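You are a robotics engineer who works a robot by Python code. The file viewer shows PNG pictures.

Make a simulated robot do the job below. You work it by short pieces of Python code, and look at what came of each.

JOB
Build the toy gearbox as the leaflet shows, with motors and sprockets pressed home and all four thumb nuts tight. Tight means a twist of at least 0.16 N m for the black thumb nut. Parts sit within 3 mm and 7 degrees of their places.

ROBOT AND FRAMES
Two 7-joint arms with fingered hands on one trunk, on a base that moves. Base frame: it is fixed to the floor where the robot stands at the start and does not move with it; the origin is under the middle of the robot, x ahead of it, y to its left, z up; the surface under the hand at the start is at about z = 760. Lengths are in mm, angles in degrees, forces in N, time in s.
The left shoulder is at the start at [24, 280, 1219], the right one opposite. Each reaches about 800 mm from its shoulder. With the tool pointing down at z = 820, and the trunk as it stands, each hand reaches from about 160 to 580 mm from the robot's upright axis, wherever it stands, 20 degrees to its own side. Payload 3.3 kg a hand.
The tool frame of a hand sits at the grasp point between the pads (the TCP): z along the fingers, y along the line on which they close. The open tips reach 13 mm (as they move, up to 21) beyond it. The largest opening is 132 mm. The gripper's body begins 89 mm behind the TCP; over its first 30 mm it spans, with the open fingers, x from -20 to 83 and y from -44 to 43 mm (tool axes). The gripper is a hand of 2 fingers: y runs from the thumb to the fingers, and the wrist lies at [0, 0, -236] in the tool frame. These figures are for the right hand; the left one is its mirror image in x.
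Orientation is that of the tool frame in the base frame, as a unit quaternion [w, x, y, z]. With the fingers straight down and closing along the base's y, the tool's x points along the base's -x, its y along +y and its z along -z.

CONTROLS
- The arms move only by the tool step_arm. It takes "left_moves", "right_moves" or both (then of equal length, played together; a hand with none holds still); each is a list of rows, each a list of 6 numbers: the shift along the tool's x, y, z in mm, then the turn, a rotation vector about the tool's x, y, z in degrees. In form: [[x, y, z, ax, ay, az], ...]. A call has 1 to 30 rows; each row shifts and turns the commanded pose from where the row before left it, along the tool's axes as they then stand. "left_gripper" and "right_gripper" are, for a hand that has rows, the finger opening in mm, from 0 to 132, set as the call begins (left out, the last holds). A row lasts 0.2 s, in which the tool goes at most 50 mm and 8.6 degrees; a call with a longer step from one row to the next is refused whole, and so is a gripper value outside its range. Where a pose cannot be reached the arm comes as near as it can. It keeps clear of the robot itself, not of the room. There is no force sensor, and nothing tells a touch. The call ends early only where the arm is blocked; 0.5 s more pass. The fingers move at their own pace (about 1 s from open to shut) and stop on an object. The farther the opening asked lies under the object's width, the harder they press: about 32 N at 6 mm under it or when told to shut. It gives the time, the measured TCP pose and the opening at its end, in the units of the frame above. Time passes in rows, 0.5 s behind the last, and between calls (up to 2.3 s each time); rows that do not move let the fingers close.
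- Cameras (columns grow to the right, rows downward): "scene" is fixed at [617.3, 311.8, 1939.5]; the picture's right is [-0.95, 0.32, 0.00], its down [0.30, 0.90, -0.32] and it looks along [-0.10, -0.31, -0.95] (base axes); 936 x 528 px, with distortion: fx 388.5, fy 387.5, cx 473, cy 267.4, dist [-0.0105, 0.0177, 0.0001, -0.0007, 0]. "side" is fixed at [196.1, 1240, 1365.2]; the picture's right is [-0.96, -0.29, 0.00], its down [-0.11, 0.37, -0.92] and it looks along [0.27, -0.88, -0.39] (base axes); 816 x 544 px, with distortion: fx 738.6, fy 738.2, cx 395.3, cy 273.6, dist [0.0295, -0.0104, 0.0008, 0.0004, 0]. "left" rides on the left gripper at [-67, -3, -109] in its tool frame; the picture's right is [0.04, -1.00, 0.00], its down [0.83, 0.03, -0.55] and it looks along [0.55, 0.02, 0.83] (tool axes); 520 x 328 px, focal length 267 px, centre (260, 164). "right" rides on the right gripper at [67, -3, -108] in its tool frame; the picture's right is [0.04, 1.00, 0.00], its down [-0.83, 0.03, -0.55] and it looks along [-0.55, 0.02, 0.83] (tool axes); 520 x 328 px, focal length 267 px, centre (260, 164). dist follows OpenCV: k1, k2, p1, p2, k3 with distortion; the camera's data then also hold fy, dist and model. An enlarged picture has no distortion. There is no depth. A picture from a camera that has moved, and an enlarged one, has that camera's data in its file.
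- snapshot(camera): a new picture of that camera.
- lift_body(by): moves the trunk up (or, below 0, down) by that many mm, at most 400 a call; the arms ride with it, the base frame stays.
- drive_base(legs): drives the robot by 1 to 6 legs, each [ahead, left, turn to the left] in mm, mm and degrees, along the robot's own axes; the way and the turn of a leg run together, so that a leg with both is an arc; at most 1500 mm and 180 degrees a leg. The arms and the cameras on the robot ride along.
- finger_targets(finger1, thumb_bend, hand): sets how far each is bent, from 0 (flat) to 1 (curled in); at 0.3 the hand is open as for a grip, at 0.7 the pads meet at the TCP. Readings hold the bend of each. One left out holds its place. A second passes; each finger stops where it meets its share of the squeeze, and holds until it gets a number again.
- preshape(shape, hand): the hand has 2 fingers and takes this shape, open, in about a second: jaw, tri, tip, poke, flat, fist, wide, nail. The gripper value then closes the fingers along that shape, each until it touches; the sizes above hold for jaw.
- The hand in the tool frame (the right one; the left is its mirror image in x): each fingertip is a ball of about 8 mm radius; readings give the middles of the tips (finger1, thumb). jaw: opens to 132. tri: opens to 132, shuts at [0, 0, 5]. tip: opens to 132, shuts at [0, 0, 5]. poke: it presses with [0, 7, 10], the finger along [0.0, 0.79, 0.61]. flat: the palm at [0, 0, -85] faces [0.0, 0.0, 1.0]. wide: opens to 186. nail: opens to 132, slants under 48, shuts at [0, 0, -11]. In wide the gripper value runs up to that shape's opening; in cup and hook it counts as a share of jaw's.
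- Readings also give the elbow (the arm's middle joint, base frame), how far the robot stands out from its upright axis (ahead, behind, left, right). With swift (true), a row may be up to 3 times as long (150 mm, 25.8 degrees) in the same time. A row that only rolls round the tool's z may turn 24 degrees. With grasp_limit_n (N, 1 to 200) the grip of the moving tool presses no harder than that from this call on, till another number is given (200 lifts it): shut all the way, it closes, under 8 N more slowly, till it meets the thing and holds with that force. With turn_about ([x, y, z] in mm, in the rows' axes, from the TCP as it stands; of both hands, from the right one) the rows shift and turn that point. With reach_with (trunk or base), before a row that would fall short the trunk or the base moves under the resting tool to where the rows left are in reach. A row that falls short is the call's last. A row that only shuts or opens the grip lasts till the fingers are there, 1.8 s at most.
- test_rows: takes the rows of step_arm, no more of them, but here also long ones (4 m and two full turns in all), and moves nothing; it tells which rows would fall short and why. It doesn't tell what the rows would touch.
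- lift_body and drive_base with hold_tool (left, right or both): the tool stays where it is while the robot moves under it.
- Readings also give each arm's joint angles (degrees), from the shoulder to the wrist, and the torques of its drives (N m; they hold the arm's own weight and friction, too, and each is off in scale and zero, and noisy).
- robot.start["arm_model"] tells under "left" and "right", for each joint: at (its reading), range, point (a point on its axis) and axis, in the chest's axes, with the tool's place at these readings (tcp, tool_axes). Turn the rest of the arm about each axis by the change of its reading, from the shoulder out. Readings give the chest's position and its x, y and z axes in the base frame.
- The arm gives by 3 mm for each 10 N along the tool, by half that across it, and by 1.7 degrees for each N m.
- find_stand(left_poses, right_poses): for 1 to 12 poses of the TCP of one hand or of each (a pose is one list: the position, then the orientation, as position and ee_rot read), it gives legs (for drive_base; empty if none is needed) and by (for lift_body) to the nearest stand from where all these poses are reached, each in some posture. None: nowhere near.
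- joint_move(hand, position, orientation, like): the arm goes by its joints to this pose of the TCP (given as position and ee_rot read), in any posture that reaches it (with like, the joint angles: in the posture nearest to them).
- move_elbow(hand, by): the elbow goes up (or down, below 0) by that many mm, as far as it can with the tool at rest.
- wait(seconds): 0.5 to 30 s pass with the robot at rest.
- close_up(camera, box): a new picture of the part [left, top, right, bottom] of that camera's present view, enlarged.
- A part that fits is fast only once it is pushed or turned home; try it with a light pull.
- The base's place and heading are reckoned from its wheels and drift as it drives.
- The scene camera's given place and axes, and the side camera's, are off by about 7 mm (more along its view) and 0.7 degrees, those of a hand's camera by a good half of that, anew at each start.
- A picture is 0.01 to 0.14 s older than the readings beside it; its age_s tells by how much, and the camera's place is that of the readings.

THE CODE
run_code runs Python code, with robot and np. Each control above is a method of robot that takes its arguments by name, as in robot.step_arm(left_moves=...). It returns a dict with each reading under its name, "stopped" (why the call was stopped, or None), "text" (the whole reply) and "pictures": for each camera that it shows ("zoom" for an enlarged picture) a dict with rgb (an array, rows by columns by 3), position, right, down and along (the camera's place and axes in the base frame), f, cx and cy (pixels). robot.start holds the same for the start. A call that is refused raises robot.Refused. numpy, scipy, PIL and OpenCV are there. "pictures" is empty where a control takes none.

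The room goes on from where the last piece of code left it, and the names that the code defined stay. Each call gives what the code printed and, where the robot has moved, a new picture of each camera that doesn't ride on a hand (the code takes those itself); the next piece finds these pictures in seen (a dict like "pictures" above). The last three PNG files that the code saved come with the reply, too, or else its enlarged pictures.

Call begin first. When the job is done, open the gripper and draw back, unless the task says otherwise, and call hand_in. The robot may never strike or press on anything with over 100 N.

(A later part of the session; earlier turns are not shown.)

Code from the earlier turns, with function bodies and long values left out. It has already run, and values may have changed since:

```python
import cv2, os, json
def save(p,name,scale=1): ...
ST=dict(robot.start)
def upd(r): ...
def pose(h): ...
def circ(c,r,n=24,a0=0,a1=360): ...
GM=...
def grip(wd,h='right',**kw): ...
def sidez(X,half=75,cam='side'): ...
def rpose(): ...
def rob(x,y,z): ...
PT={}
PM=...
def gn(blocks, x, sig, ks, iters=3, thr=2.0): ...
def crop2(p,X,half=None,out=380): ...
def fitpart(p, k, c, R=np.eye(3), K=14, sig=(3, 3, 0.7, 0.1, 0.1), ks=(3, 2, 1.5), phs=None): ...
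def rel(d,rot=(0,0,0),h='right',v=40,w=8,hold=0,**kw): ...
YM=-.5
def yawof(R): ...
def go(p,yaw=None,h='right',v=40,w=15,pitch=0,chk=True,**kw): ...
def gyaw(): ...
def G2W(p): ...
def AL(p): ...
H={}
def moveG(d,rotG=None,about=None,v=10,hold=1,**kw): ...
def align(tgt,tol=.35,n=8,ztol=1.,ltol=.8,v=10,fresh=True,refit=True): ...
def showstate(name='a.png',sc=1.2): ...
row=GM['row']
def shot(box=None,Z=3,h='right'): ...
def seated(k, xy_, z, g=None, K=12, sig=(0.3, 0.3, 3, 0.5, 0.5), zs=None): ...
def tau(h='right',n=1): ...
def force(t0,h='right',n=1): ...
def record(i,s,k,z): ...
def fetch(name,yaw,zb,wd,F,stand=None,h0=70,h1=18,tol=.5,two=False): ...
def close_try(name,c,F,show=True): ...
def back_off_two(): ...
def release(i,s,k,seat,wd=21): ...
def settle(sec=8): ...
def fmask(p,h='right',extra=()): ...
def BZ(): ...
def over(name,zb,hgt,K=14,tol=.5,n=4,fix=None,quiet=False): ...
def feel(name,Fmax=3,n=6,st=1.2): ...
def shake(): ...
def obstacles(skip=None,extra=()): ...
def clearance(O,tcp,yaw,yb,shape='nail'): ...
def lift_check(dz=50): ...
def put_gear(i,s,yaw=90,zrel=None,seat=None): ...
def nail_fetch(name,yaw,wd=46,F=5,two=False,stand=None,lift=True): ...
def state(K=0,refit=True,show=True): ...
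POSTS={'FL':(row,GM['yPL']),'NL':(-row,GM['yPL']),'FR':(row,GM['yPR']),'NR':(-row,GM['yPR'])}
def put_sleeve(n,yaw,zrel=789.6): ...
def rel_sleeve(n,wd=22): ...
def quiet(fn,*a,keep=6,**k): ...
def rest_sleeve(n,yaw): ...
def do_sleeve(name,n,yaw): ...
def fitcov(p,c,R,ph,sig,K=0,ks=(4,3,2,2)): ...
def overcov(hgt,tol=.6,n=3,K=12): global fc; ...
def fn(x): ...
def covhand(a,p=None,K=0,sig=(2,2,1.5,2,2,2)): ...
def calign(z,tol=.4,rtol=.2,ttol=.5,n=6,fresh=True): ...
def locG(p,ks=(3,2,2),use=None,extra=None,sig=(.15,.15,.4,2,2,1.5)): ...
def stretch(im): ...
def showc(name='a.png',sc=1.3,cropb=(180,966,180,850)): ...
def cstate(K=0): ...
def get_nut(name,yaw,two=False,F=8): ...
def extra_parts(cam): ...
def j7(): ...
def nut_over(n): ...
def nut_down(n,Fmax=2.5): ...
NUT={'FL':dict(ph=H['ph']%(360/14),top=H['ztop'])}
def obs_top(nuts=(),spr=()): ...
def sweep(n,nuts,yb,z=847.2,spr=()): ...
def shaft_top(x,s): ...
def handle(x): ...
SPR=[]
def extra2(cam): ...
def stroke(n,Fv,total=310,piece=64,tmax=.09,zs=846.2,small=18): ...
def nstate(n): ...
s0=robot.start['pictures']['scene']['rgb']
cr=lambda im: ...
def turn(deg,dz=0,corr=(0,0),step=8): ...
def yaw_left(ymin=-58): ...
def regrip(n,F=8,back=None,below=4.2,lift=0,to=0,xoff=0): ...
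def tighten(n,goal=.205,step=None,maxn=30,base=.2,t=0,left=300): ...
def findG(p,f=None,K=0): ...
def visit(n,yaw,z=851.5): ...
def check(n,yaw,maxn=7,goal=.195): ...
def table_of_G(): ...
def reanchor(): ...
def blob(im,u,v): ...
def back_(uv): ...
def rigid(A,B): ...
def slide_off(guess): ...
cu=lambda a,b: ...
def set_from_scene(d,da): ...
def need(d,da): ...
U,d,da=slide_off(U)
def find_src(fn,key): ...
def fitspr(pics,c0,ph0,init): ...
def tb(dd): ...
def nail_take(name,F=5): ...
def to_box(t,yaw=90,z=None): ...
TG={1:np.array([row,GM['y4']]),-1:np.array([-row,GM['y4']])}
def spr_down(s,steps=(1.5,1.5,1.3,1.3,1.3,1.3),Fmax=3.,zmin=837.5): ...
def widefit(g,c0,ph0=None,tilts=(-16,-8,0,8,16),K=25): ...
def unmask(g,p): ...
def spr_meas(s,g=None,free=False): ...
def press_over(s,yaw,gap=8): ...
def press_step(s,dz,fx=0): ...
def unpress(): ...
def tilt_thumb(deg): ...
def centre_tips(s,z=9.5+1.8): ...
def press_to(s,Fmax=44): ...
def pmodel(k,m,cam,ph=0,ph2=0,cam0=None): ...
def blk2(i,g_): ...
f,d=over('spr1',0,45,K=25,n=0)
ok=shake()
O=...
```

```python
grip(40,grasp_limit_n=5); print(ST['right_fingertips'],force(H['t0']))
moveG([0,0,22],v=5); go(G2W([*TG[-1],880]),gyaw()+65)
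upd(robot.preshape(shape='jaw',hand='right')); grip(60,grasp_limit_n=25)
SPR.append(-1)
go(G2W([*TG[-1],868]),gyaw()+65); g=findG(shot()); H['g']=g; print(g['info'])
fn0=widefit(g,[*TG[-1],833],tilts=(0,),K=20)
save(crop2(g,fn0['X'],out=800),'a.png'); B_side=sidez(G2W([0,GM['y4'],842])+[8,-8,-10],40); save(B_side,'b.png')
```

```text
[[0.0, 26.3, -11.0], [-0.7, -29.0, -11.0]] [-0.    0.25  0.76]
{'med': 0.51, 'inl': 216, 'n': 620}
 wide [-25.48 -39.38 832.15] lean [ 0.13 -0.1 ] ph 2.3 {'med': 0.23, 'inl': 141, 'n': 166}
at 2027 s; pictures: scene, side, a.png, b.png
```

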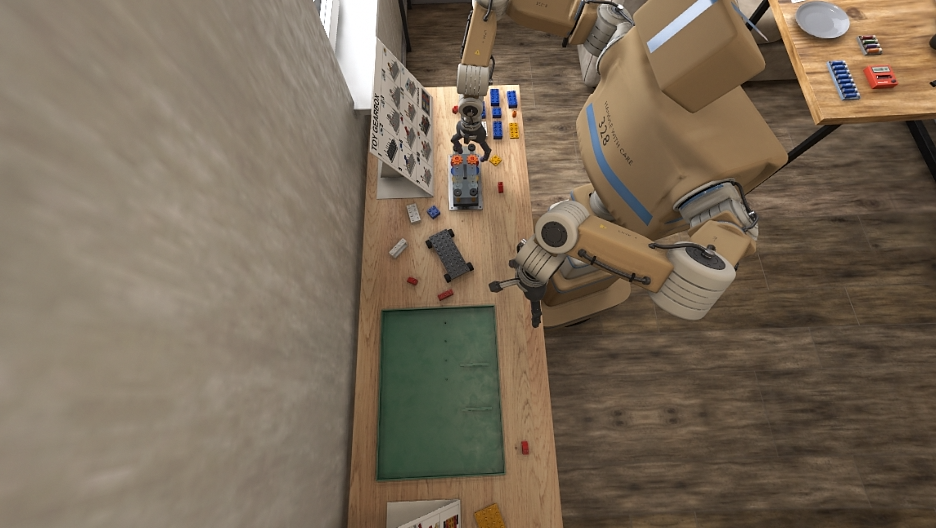

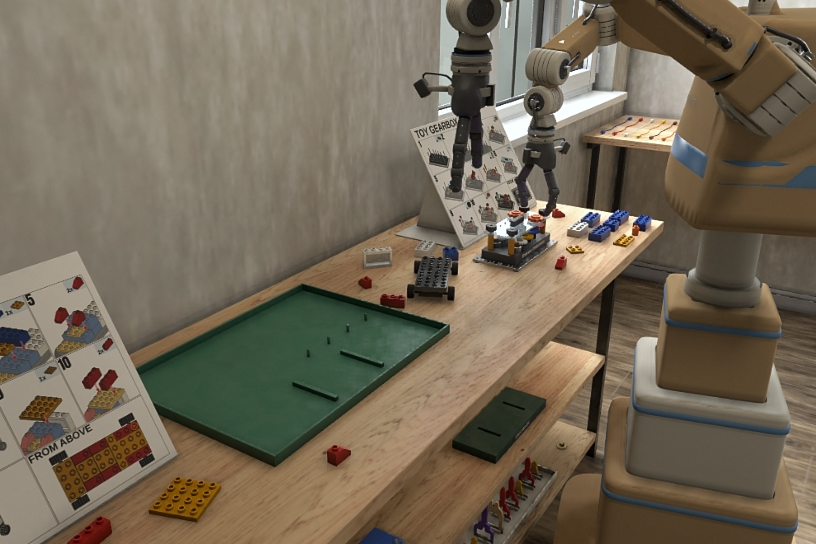

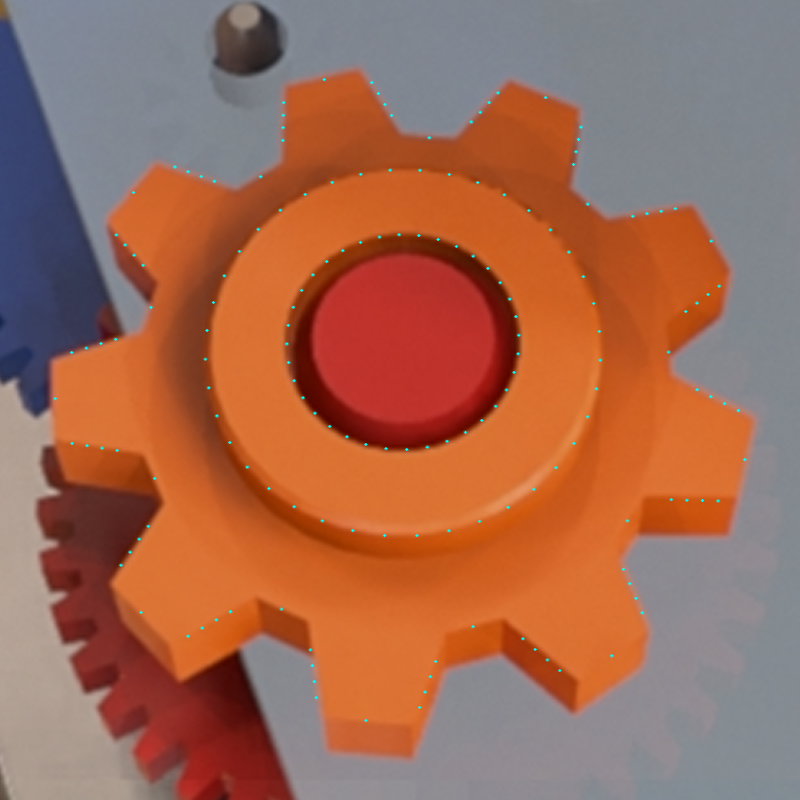

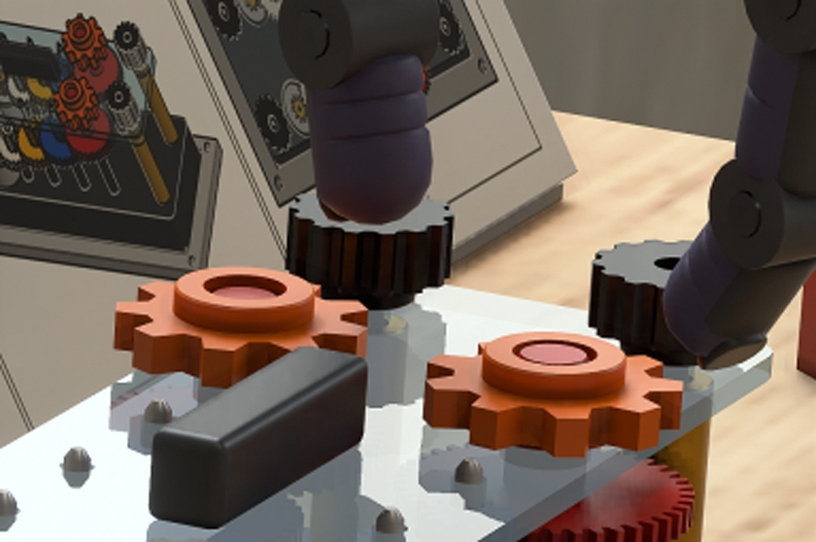

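```python
press_over(-1,100); moveG([0,0,1.5],v=2); H['g']=findG(shot()); tilt_thumb(3.5); centre_tips(-1)
def press_to(s,Fmax=42):
    Fv=np.zeros(3)
    for i in range(10):
        Fv=press_step(s,3 if Fv[2]<36 else 2,fx=-.05)
        f=fitpart(H['g'],'spr',np.array([*TG[s],833.]),np.eye(3),10,(2,2,2,4,4)); lean=np.degrees(f['R'][:2,2]); print('      lean',lean,f['c'],f['info']['inl'])
        t=np.array(ST['right_fingertips'])
        if Fv[2]>Fmax or np.hypot(*Fv[:2])>14 or np.abs(t[:,1]).max()>19: break
press_to(-1)
save(sidez(G2W([0,GM['y4'],842])+[8,-8,-10],40),'b.png')
```

```text
[[ -0.4   9.4   3.9]
 [ -0.9 -10.5   4.4]]
  e [-0.25  0.35 -7.84] 142
  e [-0.07  0.07  0.06] 142
  e [-0.06 -0.63 -1.28]
  e [ 0.07  0.38 -0.93]
  down 3.0 F [-0.1 -0.   0.7] tcp [-24.5 -39.4 857.9] tips rel [-11.7  -3.3  10.5] [11.8  1.9  8.4] fit 134
      lean [-0.28 -0.07] [-25.56 -39.51 833.26] 43
  down 6.0 F [-1.7 -0.8 10.6] tcp [-24.7 -39.3 858. ] tips rel [-12.   -3.3  10.6] [12.9  2.2  8.8] fit 131
      lean [-1.41 -1.45] [-26.27 -38.73 832.82] 70
  down 9.0 F [-2.4 -1.4 19.7] tcp [-25.1 -39.1 857.7] tips rel [-12.4  -3.1  10.4] [12.5  2.4  8.6] fit 138
      lean [-3.46 -0.93] [-26.28 -38.88 833.19] 75
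  down 12.0 F [-2.9 -3.6 31. ] tcp [-24.6 -38.8 857.6] tips rel [-11.8  -2.7  10.2] [12.2  2.9  8.6] fit 130
      lean [-2.34 -0.45] [-26.1  -38.63 833.05] 72
  down 15.0 F [-5.3 -4.4 39.5] tcp [-25.  -38.7 857.4] tips rel [-12.3  -2.7  10.1] [12.2  2.1  8.3] fit 133
      lean [-2.73 -0.56] [-26.2  -38.56 833.08] 69
  down 17.0 F [-5.1 -5.3 46. ] tcp [-25.  -38.6 857.6] tips rel [-12.3  -2.6  10.2] [12.2  2.5  7.6] fit 130
      lean [-3.34 -0.68] [-26.39 -38.38 832.86] 73
at 2043 s; pictures: scene, side, b.png
```

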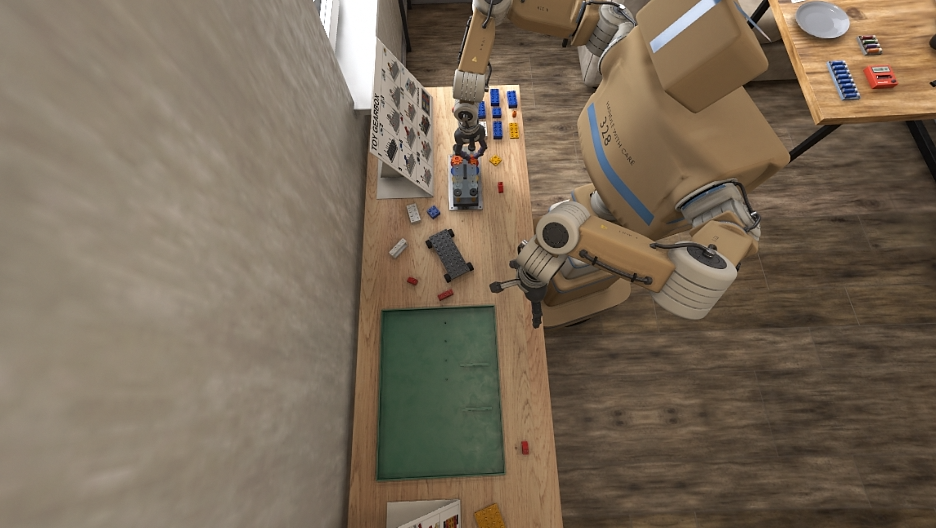

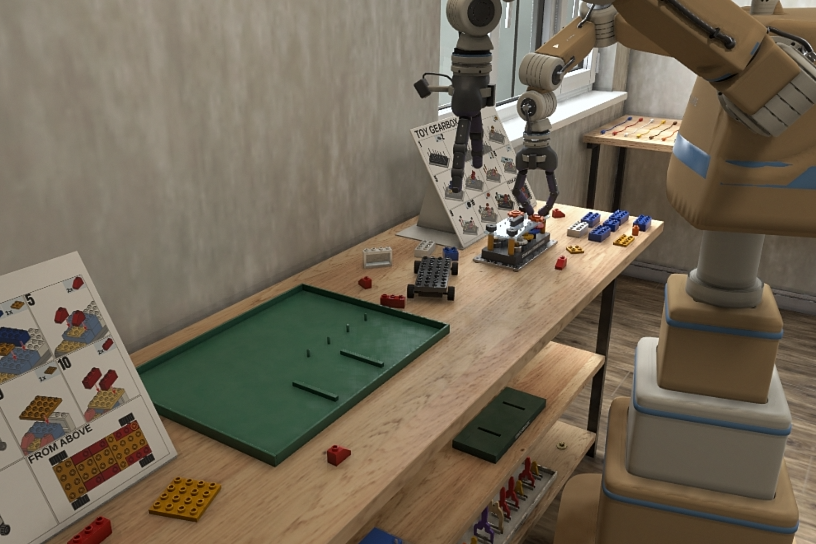

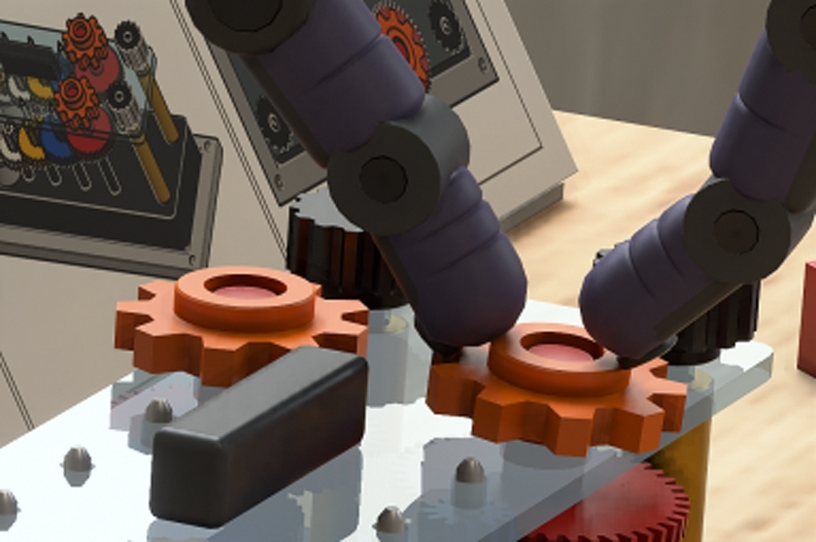

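```python
unpress(); moveG([0,0,10],v=4); grip(70,grasp_limit_n=25); go(G2W([0,GM['y4'],885]),gyaw()+90)
g=findG(shot()); H['g']=g; print(g['info'])
ims=[]
for s in(1,-1):
    f_=widefit(g,[*TG[s],833.5],tilts=(0,),K=20); ims.append(crop2(g,f_['X'],out=600))
save(np.hstack(ims),'a.png'); save(sidez(G2W([0,GM['y4'],842])+[8,-8,-10],40),'b.png'); save(g['rgb'][::-1,::-1],'c.png')
```

```text
{'med': 0.51, 'inl': 213, 'n': 620}
 wide [ 24.84 -39.23 833.67] lean [ 0.31 -0.03] ph 25.0 {'med': 0.2, 'inl': 137, 'n': 166}
 wide [-25.11 -38.89 833.19] lean [ 0.43 -0.06] ph 2.1 {'med': 0.3, 'inl': 141, 'n': 166}
at 2048 s; pictures: scene, side, a.png, b.png, c.png
```

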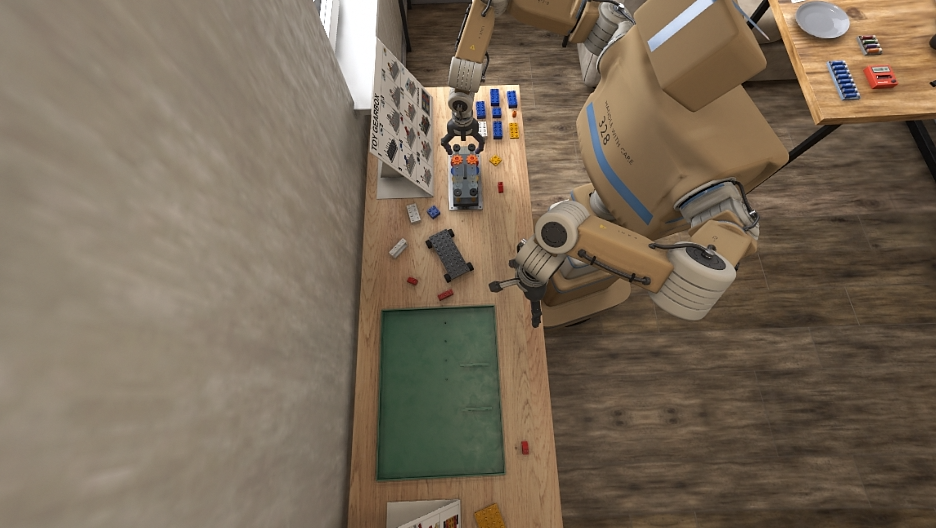

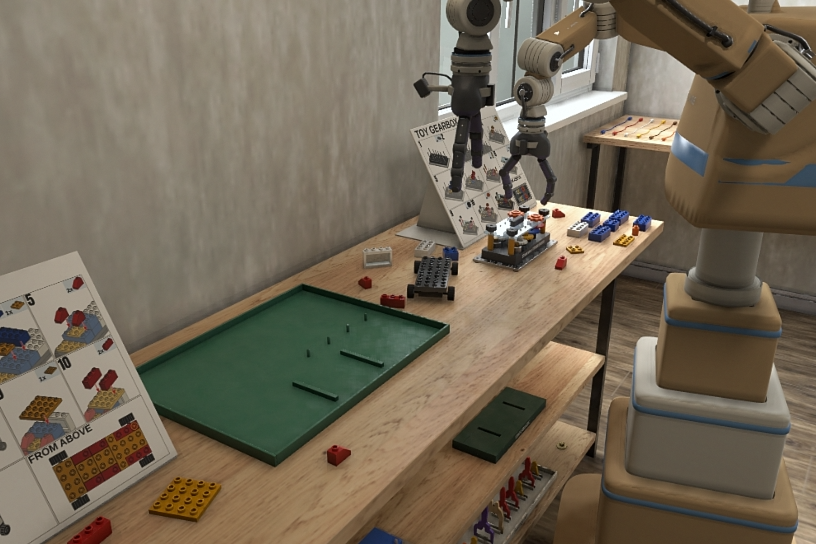

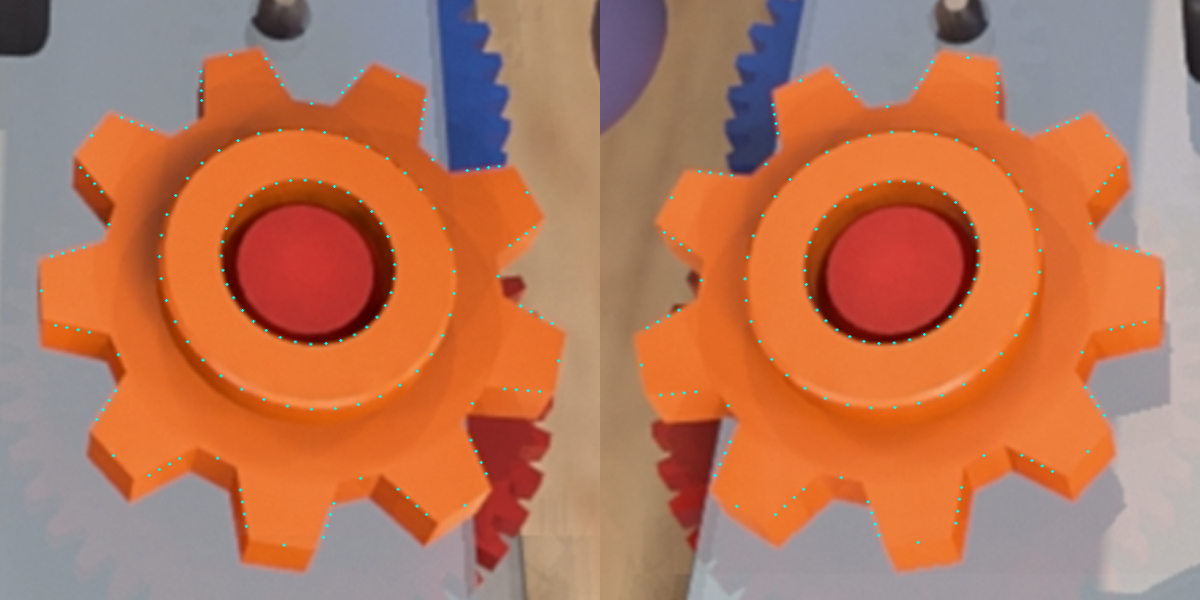

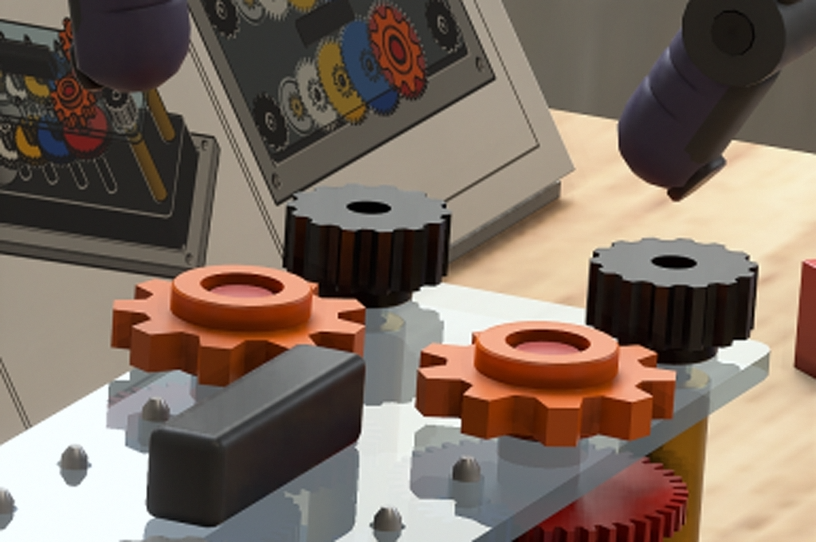

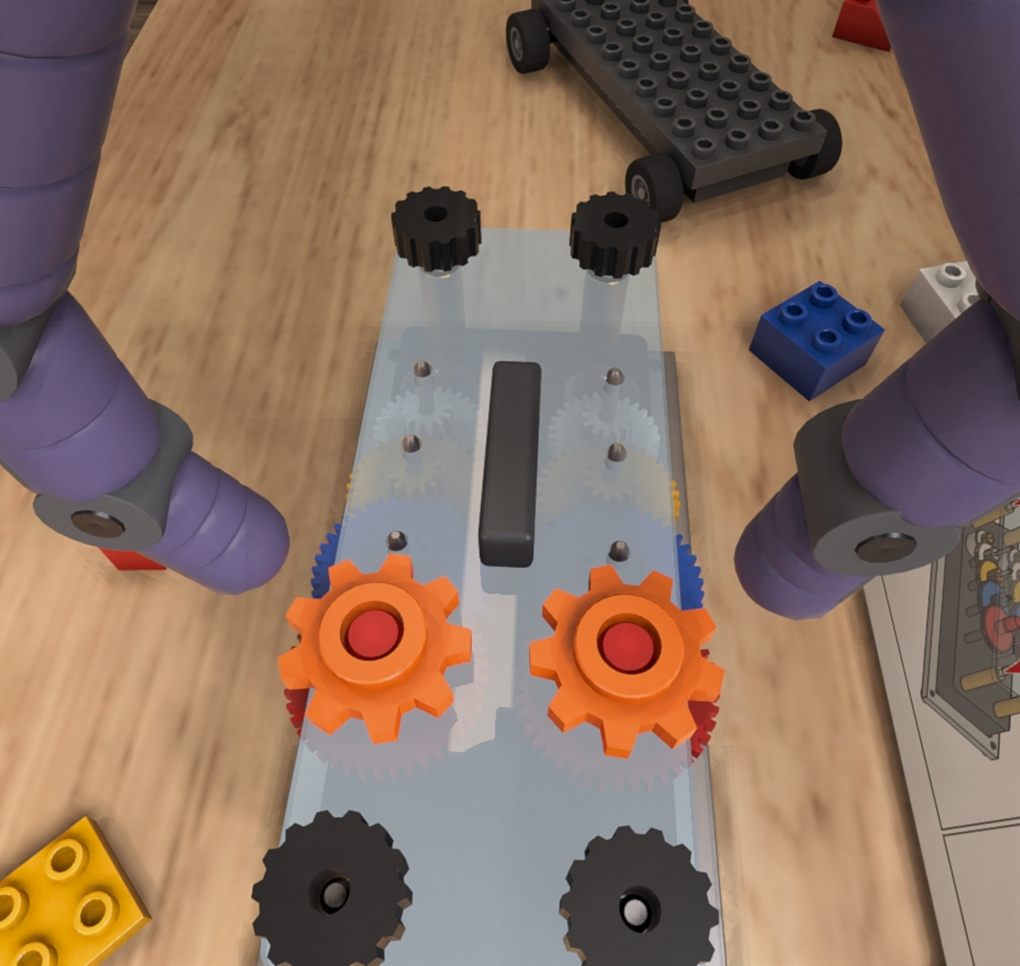

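```python
go(G2W([10,-60,905]),gyaw()+20)
r=robot.snapshot(camera='right'); im=r['pictures']['right']['rgb']; save(cv2.resize(im[::-1,::-1],None,fx=2,fy=2),'a.png')
for s in(1,-1):
    O=obs_top(list(POSTS),()); O=O[np.hypot(np.abs(O[:,0])-row,O[:,1]-GM['y4'])>7]
    O=np.vstack([O,[list(a)+[0] for a in circ([*TG[-s],841.2],19,40)[0]],[list(a)+[0] for a in circ([*TG[-s],845.3],10.5,30)[0]]])
    for yb in(23,29): print(s,yb,' '.join('%d:%.0f'%(y,clearance(O,np.array([*TG[s],847.]),y,yb,'jaw')) for y in range(20,161,10)))
```

```text
1 23 20:2 30:-3 40:-6 50:-4 60:-1 70:1 80:-1 90:-2 100:-1 110:1 120:4 130:8 140:9 150:4 160:-1
1 29 20:-2 30:-5 40:-7 50:-5 60:-4 70:-3 80:-5 90:-6 100:-5 110:-3 120:1 130:4 140:5 150:2 160:-3
-1 23 20:2 30:5 40:10 50:8 60:5 70:2 80:-0 90:-1 100:-0 110:2 120:1 130:-3 140:-4 150:-1 160:-1
-1 29 20:-2 30:3 40:9 50:6 60:2 70:-3 80:-5 90:-6 100:-5 110:-3 120:-2 130:-4 140:-8 150:-4 160:-3
at 2050 s; pictures: scene, side, a.png
```

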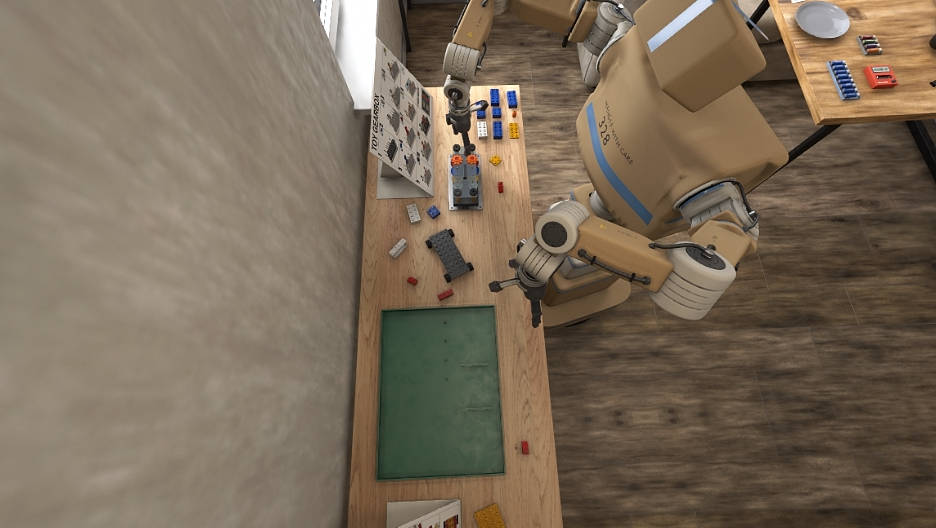

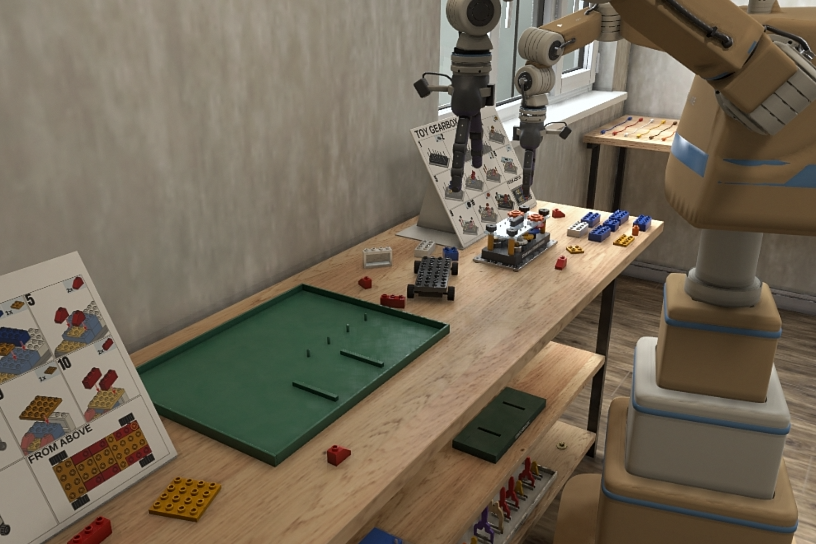

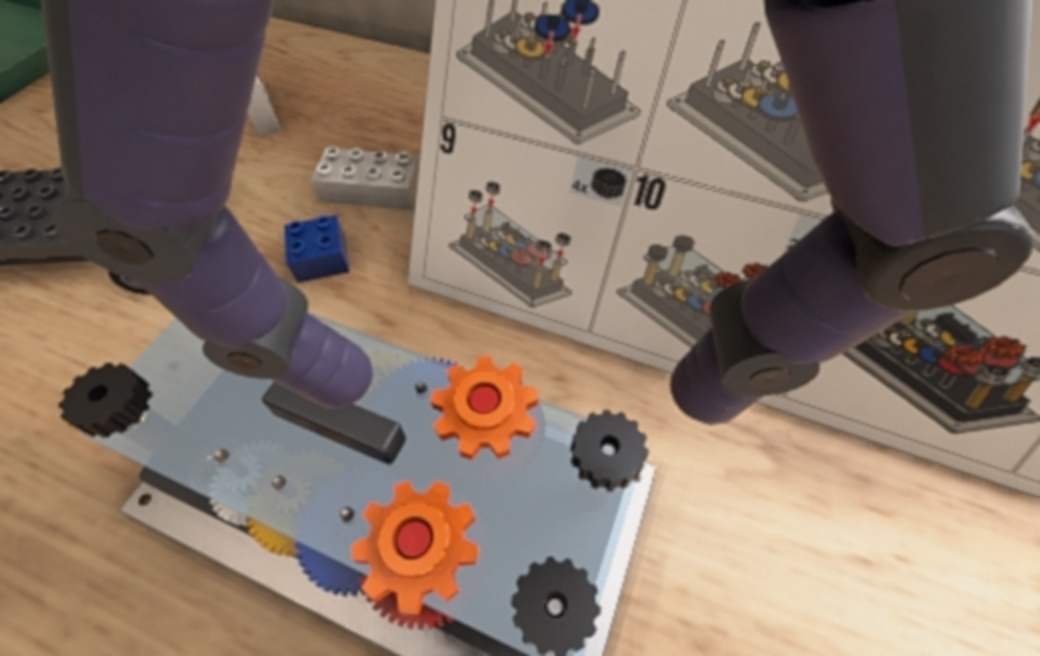

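```python
def recess(g,s,f_):
    xs_,inf2,_=gn([([0,1,2,3],lambda x:(g,*circ([f_['c'][0]+x[2],f_['c'][1]+x[3],x[0]],x[1],24)))],[f_['c'][2]+PM['kh']-1.4,4.85,0,0],np.array([1.5,.1,.03,.03]),(4,3,2))
    return f_['c'][2]+PM['kh']-xs_[0]
def look_spr(s,z0=833.7):
    g=findG(shot()); H['g']=g; f_=fitpart(g,'spr',np.array([*TG[s],z0]),np.eye(3),16,(.25,.25,3,1.5,1.5))
    print('   spr',np.round(f_['c'],2),'lean',np.round(np.degrees(f_['R'][:2,2]),1),'ph %.1f fit %d recess %.2f tcp %.1f w %.1f'%(f_['ph'],f_['info']['inl'],recess(g,s,f_),g['tp'][2],ST['right_grip_width'])); return f_
def pull_test(s,yaw,F=6):
    grip(42,grasp_limit_n=F); go(G2W([*TG[s],875]),gyaw()+yaw); f_=look_spr(s)
    # turn so that a tooth faces the thumb
    dy=(f_['ph']-(yawof(H['g']['tR'])-90)+10)%20-10; dy=np.clip(dy,-5,5); rel([0,0,0],[0,0,-dy])
    for z,tol,n in((857,.8,3),(848.3,.5,4)):
        for i in range(n):
            g=findG(shot()); H['g']=g; e=np.r_[TG[s],z]-g['tR']@[0,YM,0]-g['tp']
            if np.hypot(*e[:2])<tol and abs(e[2])<tol+.1: break
            moveG(e*(1 if np.linalg.norm(e)>1.5 else .7),v=4)
    t0=tau(n=3); f0=look_spr(s); grip(0,grasp_limit_n=F); print(ST['right_fingertips'],force(t0)); f1=look_spr(s); ims=[crop2(H['g'],f1['X'],half=200,out=480)]
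    for dz in(1.5,1.5):
        moveG([0,0,dz],v=1,hold=2); f2=look_spr(s,f1['c'][2]); print('     F',force(t0,n=3),ST['right_fingertips']); ims.append(crop2(H['g'],f2['X'],half=200,out=480))
        if f2['c'][2]-f0['c'][2]>1.2: break
    save(np.hstack(ims),'a.png'); return f0,f2
f0,f2=pull_test(-1,42)
```

```text
spr [-24.89 -39.26 833.56] lean [0.4 0.4] ph 1.8 fit 139 recess 1.35 tcp 875.5 w 42.5
   spr [-24.86 -39.2  833.76] lean [0.2 0.2] ph 1.7 fit 131 recess 1.53 tcp 847.9 w 42.5
[[0.1, 22.2, 5.5], [0.0, -22.6, 5.0]] [ 0.23 -0.07  0.28]
   spr [-24.72 -39.38 833.84] lean [ 0.8 -0.4] ph 1.6 fit 113 recess 1.54 tcp 848.3 w 29.8
   spr [-24.3  -40.09 834.11] lean [ 4.1 -3.3] ph 1.1 fit 113 recess 1.59 tcp 850.1 w 28.3
     F [-0.83  0.45  3.4 ] [[-0.7, 21.0, 3.9], [-0.1, -19.8, 3.3]]
   spr [-24.24 -39.87 833.92] lean [ 3.7 -2.8] ph 0.7 fit 95 recess 1.55 tcp 851.2 w 25.5
     F [-0.58  0.66  1.36] [[0.1, 18.7, 3.1], [0.1, -17.4, 3.3]]
at 2063 s; pictures: scene, side, a.png
```

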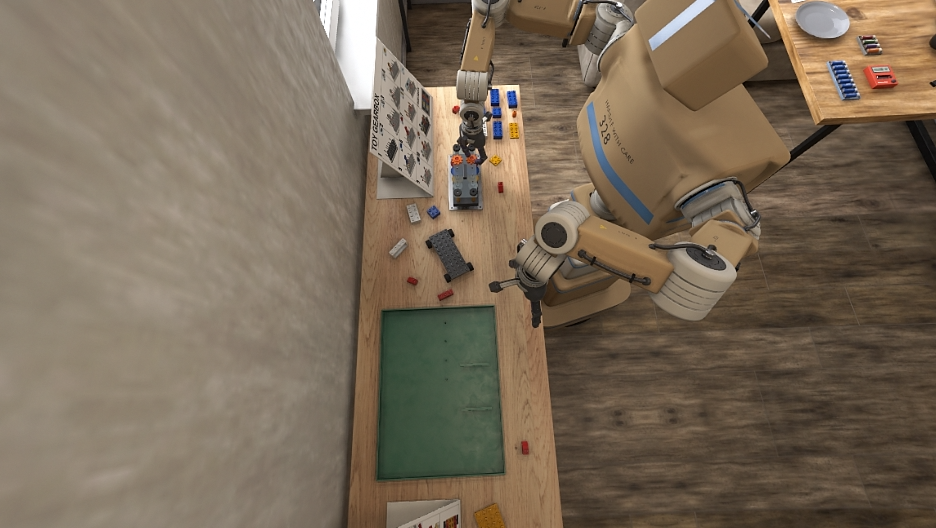

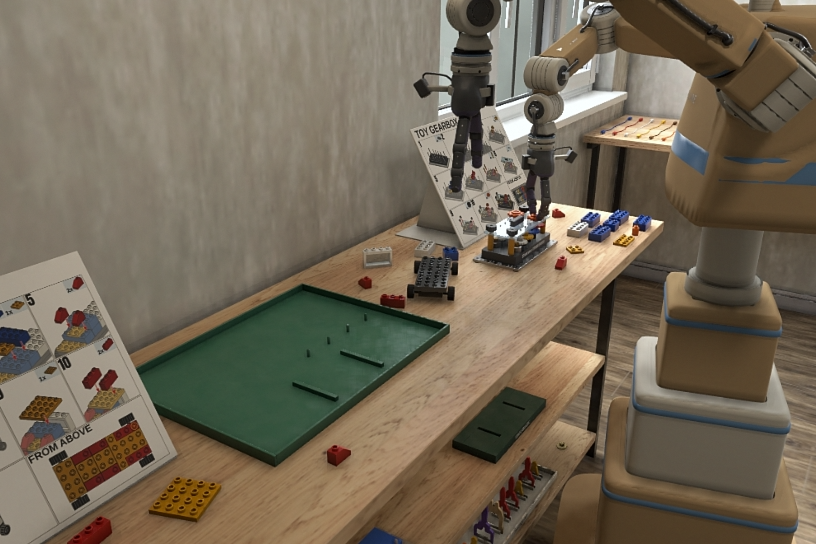

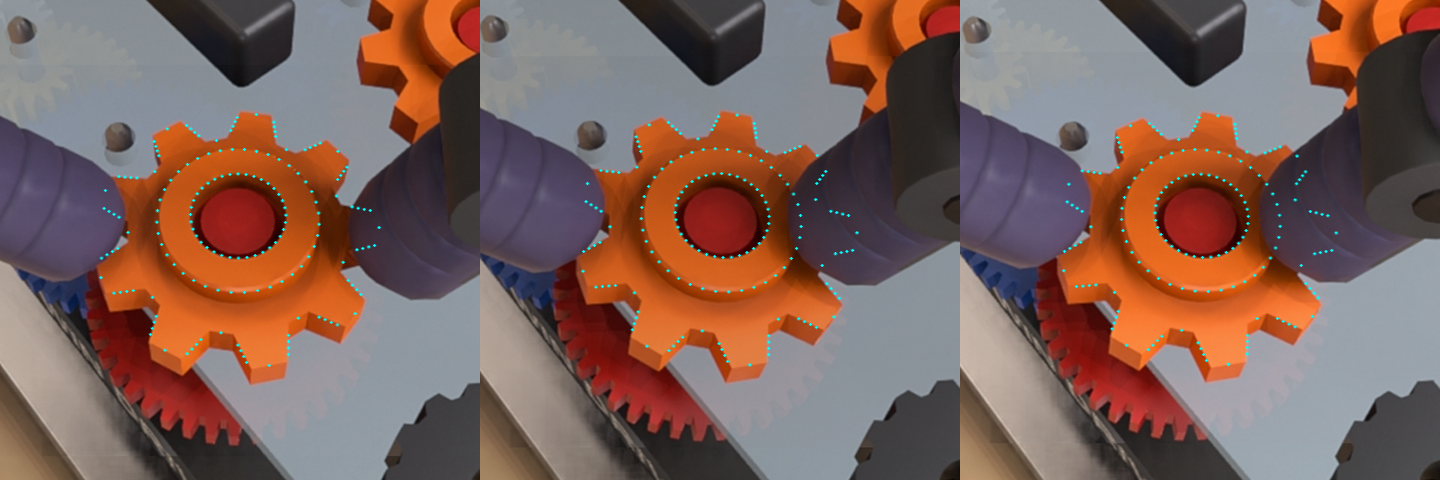

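```python
grip(42,grasp_limit_n=6); look_spr(-1); moveG([0,0,25],v=5); grip(70,grasp_limit_n=25); go(G2W([0,GM['y4'],885]),gyaw()+90)
for s in(1,-1): f_=look_spr(s)
g=H['g']
for n in POSTS:
    if n in('FR','NR'):
        try: f_=seated('nut',POSTS[n],832.2,g=g,zs=np.arange(-2,2,.25))
        except Exception as e: print(e)
save(sidez(G2W([0,0,812])+[8,-8,-10],95),'b.png')
```

```text
spr [-25.33 -39.06 833.74] lean [0.3 0.2] ph 0.8 fit 134 recess 1.50 tcp 850.6 w 43.3
   spr [ 24.91 -39.25 833.69] lean [0.2 0. ] ph 24.9 fit 138 recess 1.60 tcp 886.1 w 68.5
   spr [-25.45 -38.95 833.5 ] lean [0.3 0.2] ph 1.0 fit 137 recess 1.64 tcp 886.1 w 68.5
 seated nut [ 25.19 -84.52 832.05] tilt [-0.06  0.05] ph 23.5 0.0 {'med': 0.29, 'inl': 44, 'n': 80} G 208
 seated nut [-25.12 -84.49 831.93] tilt [0.03 0.02] ph 2.9 0.0 {'med': 0.3, 'inl': 53, 'n': 80} G 208
at 2069 s; pictures: scene, side, b.png
```

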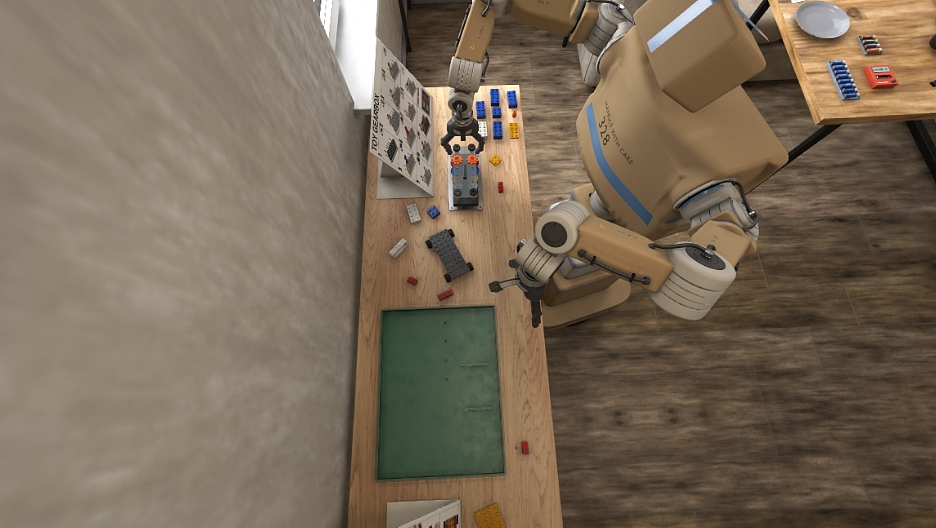

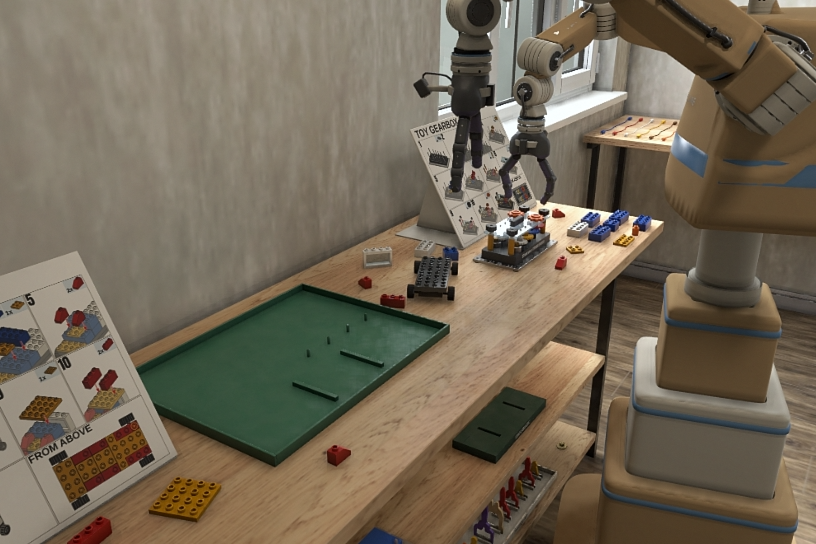

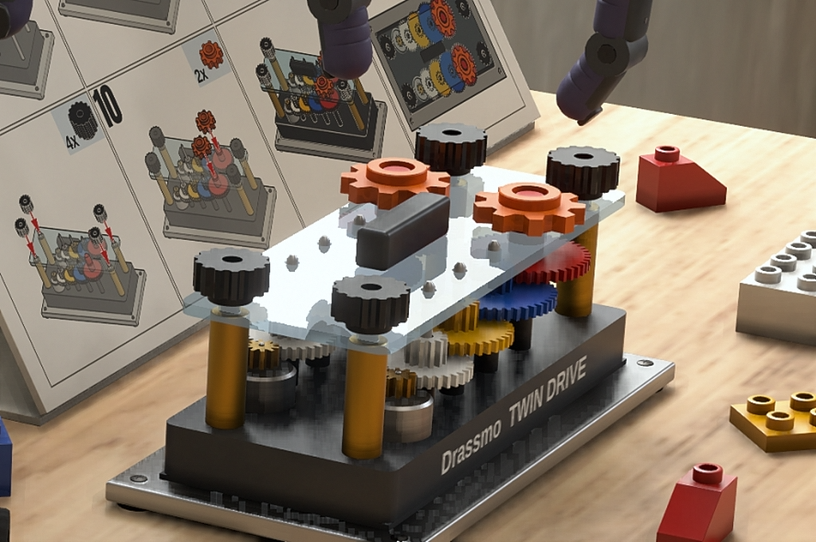

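```python
go(G2W([0,70,890]),gyaw()+100); g=findG(shot()); H['g']=g
for n in('FL','NL'): f_=seated('nut',POSTS[n],832.2,g=g,zs=np.arange(-2,2,.25)); print(n,NUT[n]['ph'],f_['ph']%25.71)
go(G2W([-70,0,895]),gyaw()+0); p=shot(); save(p['rgb'][::-1,::-1],'a.png')
go(G2W([20,-130,905]),gyaw()+0); grip(110); p=shot(); save(p['rgb'][::-1,::-1],'b.png')
save(sidez(G2W([-10,25,808])+[8,-8,-10],55),'c.png')
```

```text
seated nut [ 25.19  84.37 832.47] tilt [ 0.05 -0.09] ph 18.4 0.0 {'med': 0.27, 'inl': 68, 'n': 80} G 173
FL 17.76346714026659 18.411925272474047
 seated nut [-25.04  84.4  832.57] tilt [0.01 0.15] ph 5.2 0.0 {'med': 0.2, 'inl': 71, 'n': 80} G 173
NL 4.288740769732378 5.1539328324773095
at 2076 s; pictures: scene, side, a.png, b.png, c.png
```

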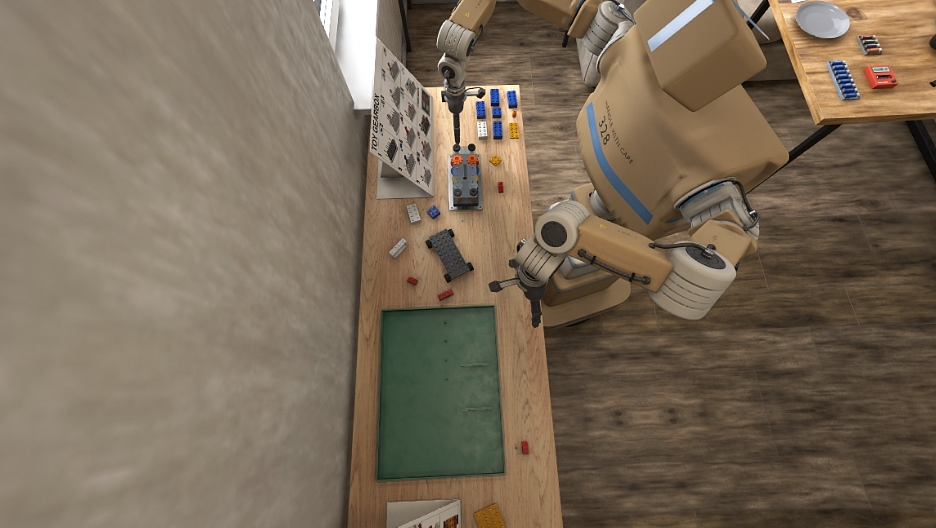

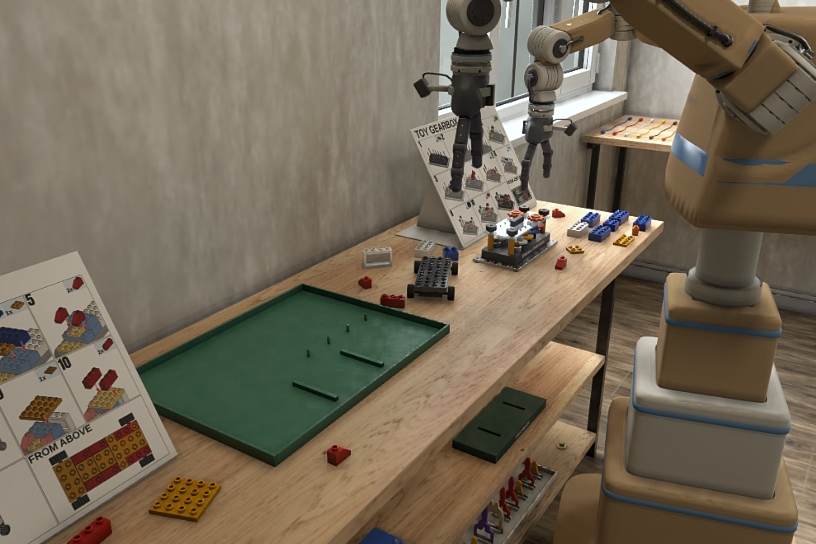

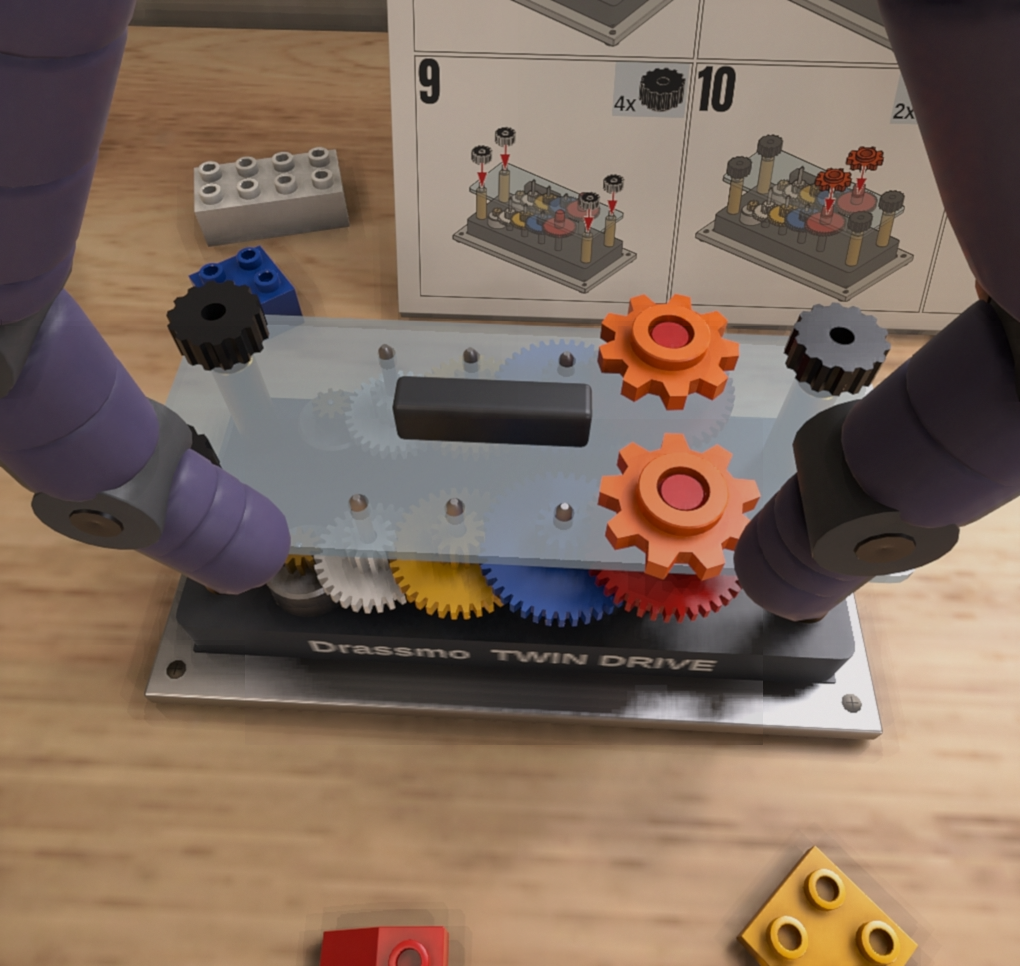

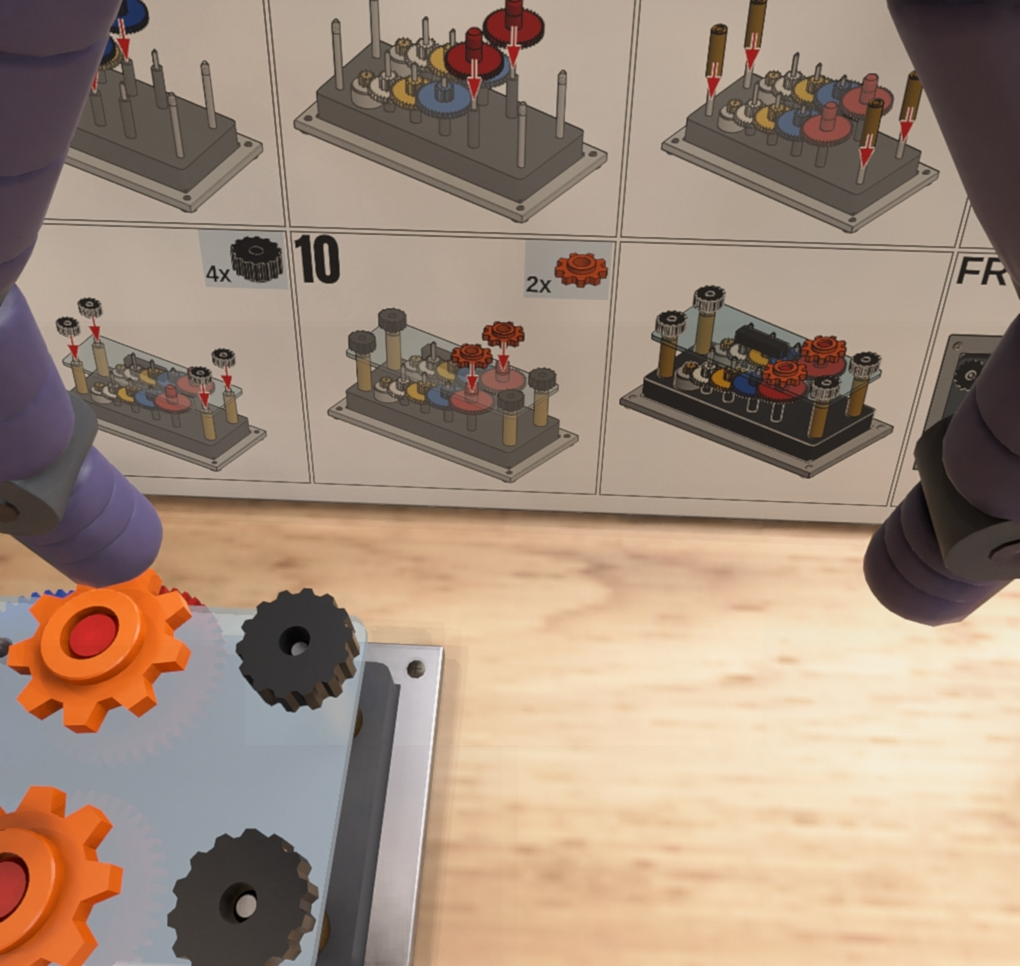

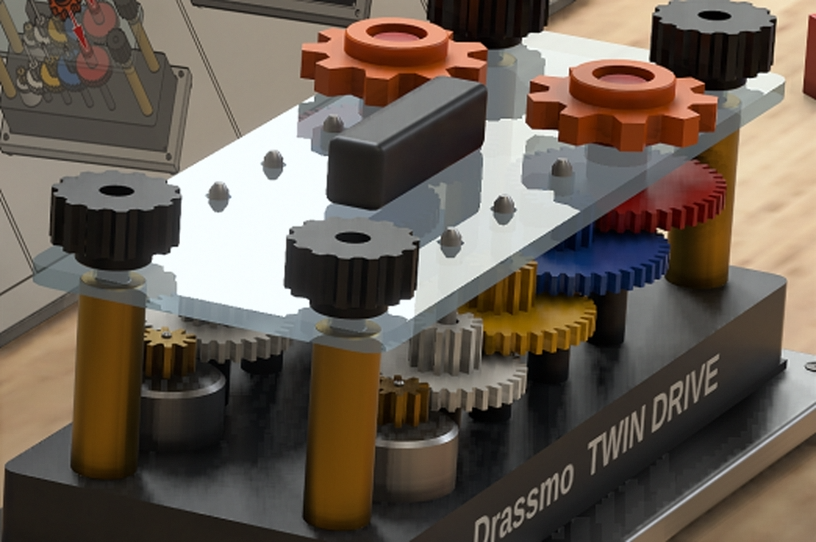

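```python
grip(110,grasp_limit_n=200); p_=pose('right')[0]; go([p_[0],p_[1],960]); go(rob(300,-340,985),rpose()[1]+30); upd(robot.wait(seconds=3))
s1=robot.snapshot(camera='scene')['pictures']['scene']['rgb']
cr2=lambda im: cv2.resize(im[30:528,340:570],None,fx=2.2,fy=2.2,interpolation=cv2.INTER_CUBIC)
save(np.hstack([cr2(s0),cr2(s1)]),'a.png'); save(sidez(G2W([0,0,808])+[8,-8,-10],100),'b.png')
U,d,da=slide_off(U); print(ST['right_position'], ST['right_grip_width'], ST['left_position'], ST['left_grip_width'])
```

```text
gearbox off start: 2.1 -1.9 mm, -0.51 deg (res 1.5)
[275.3, -461.3, 985.8] 109.1 [424.4, 113.9, 1074.5] 132.0
at 2082 s; pictures: scene, side, a.png, b.png
```

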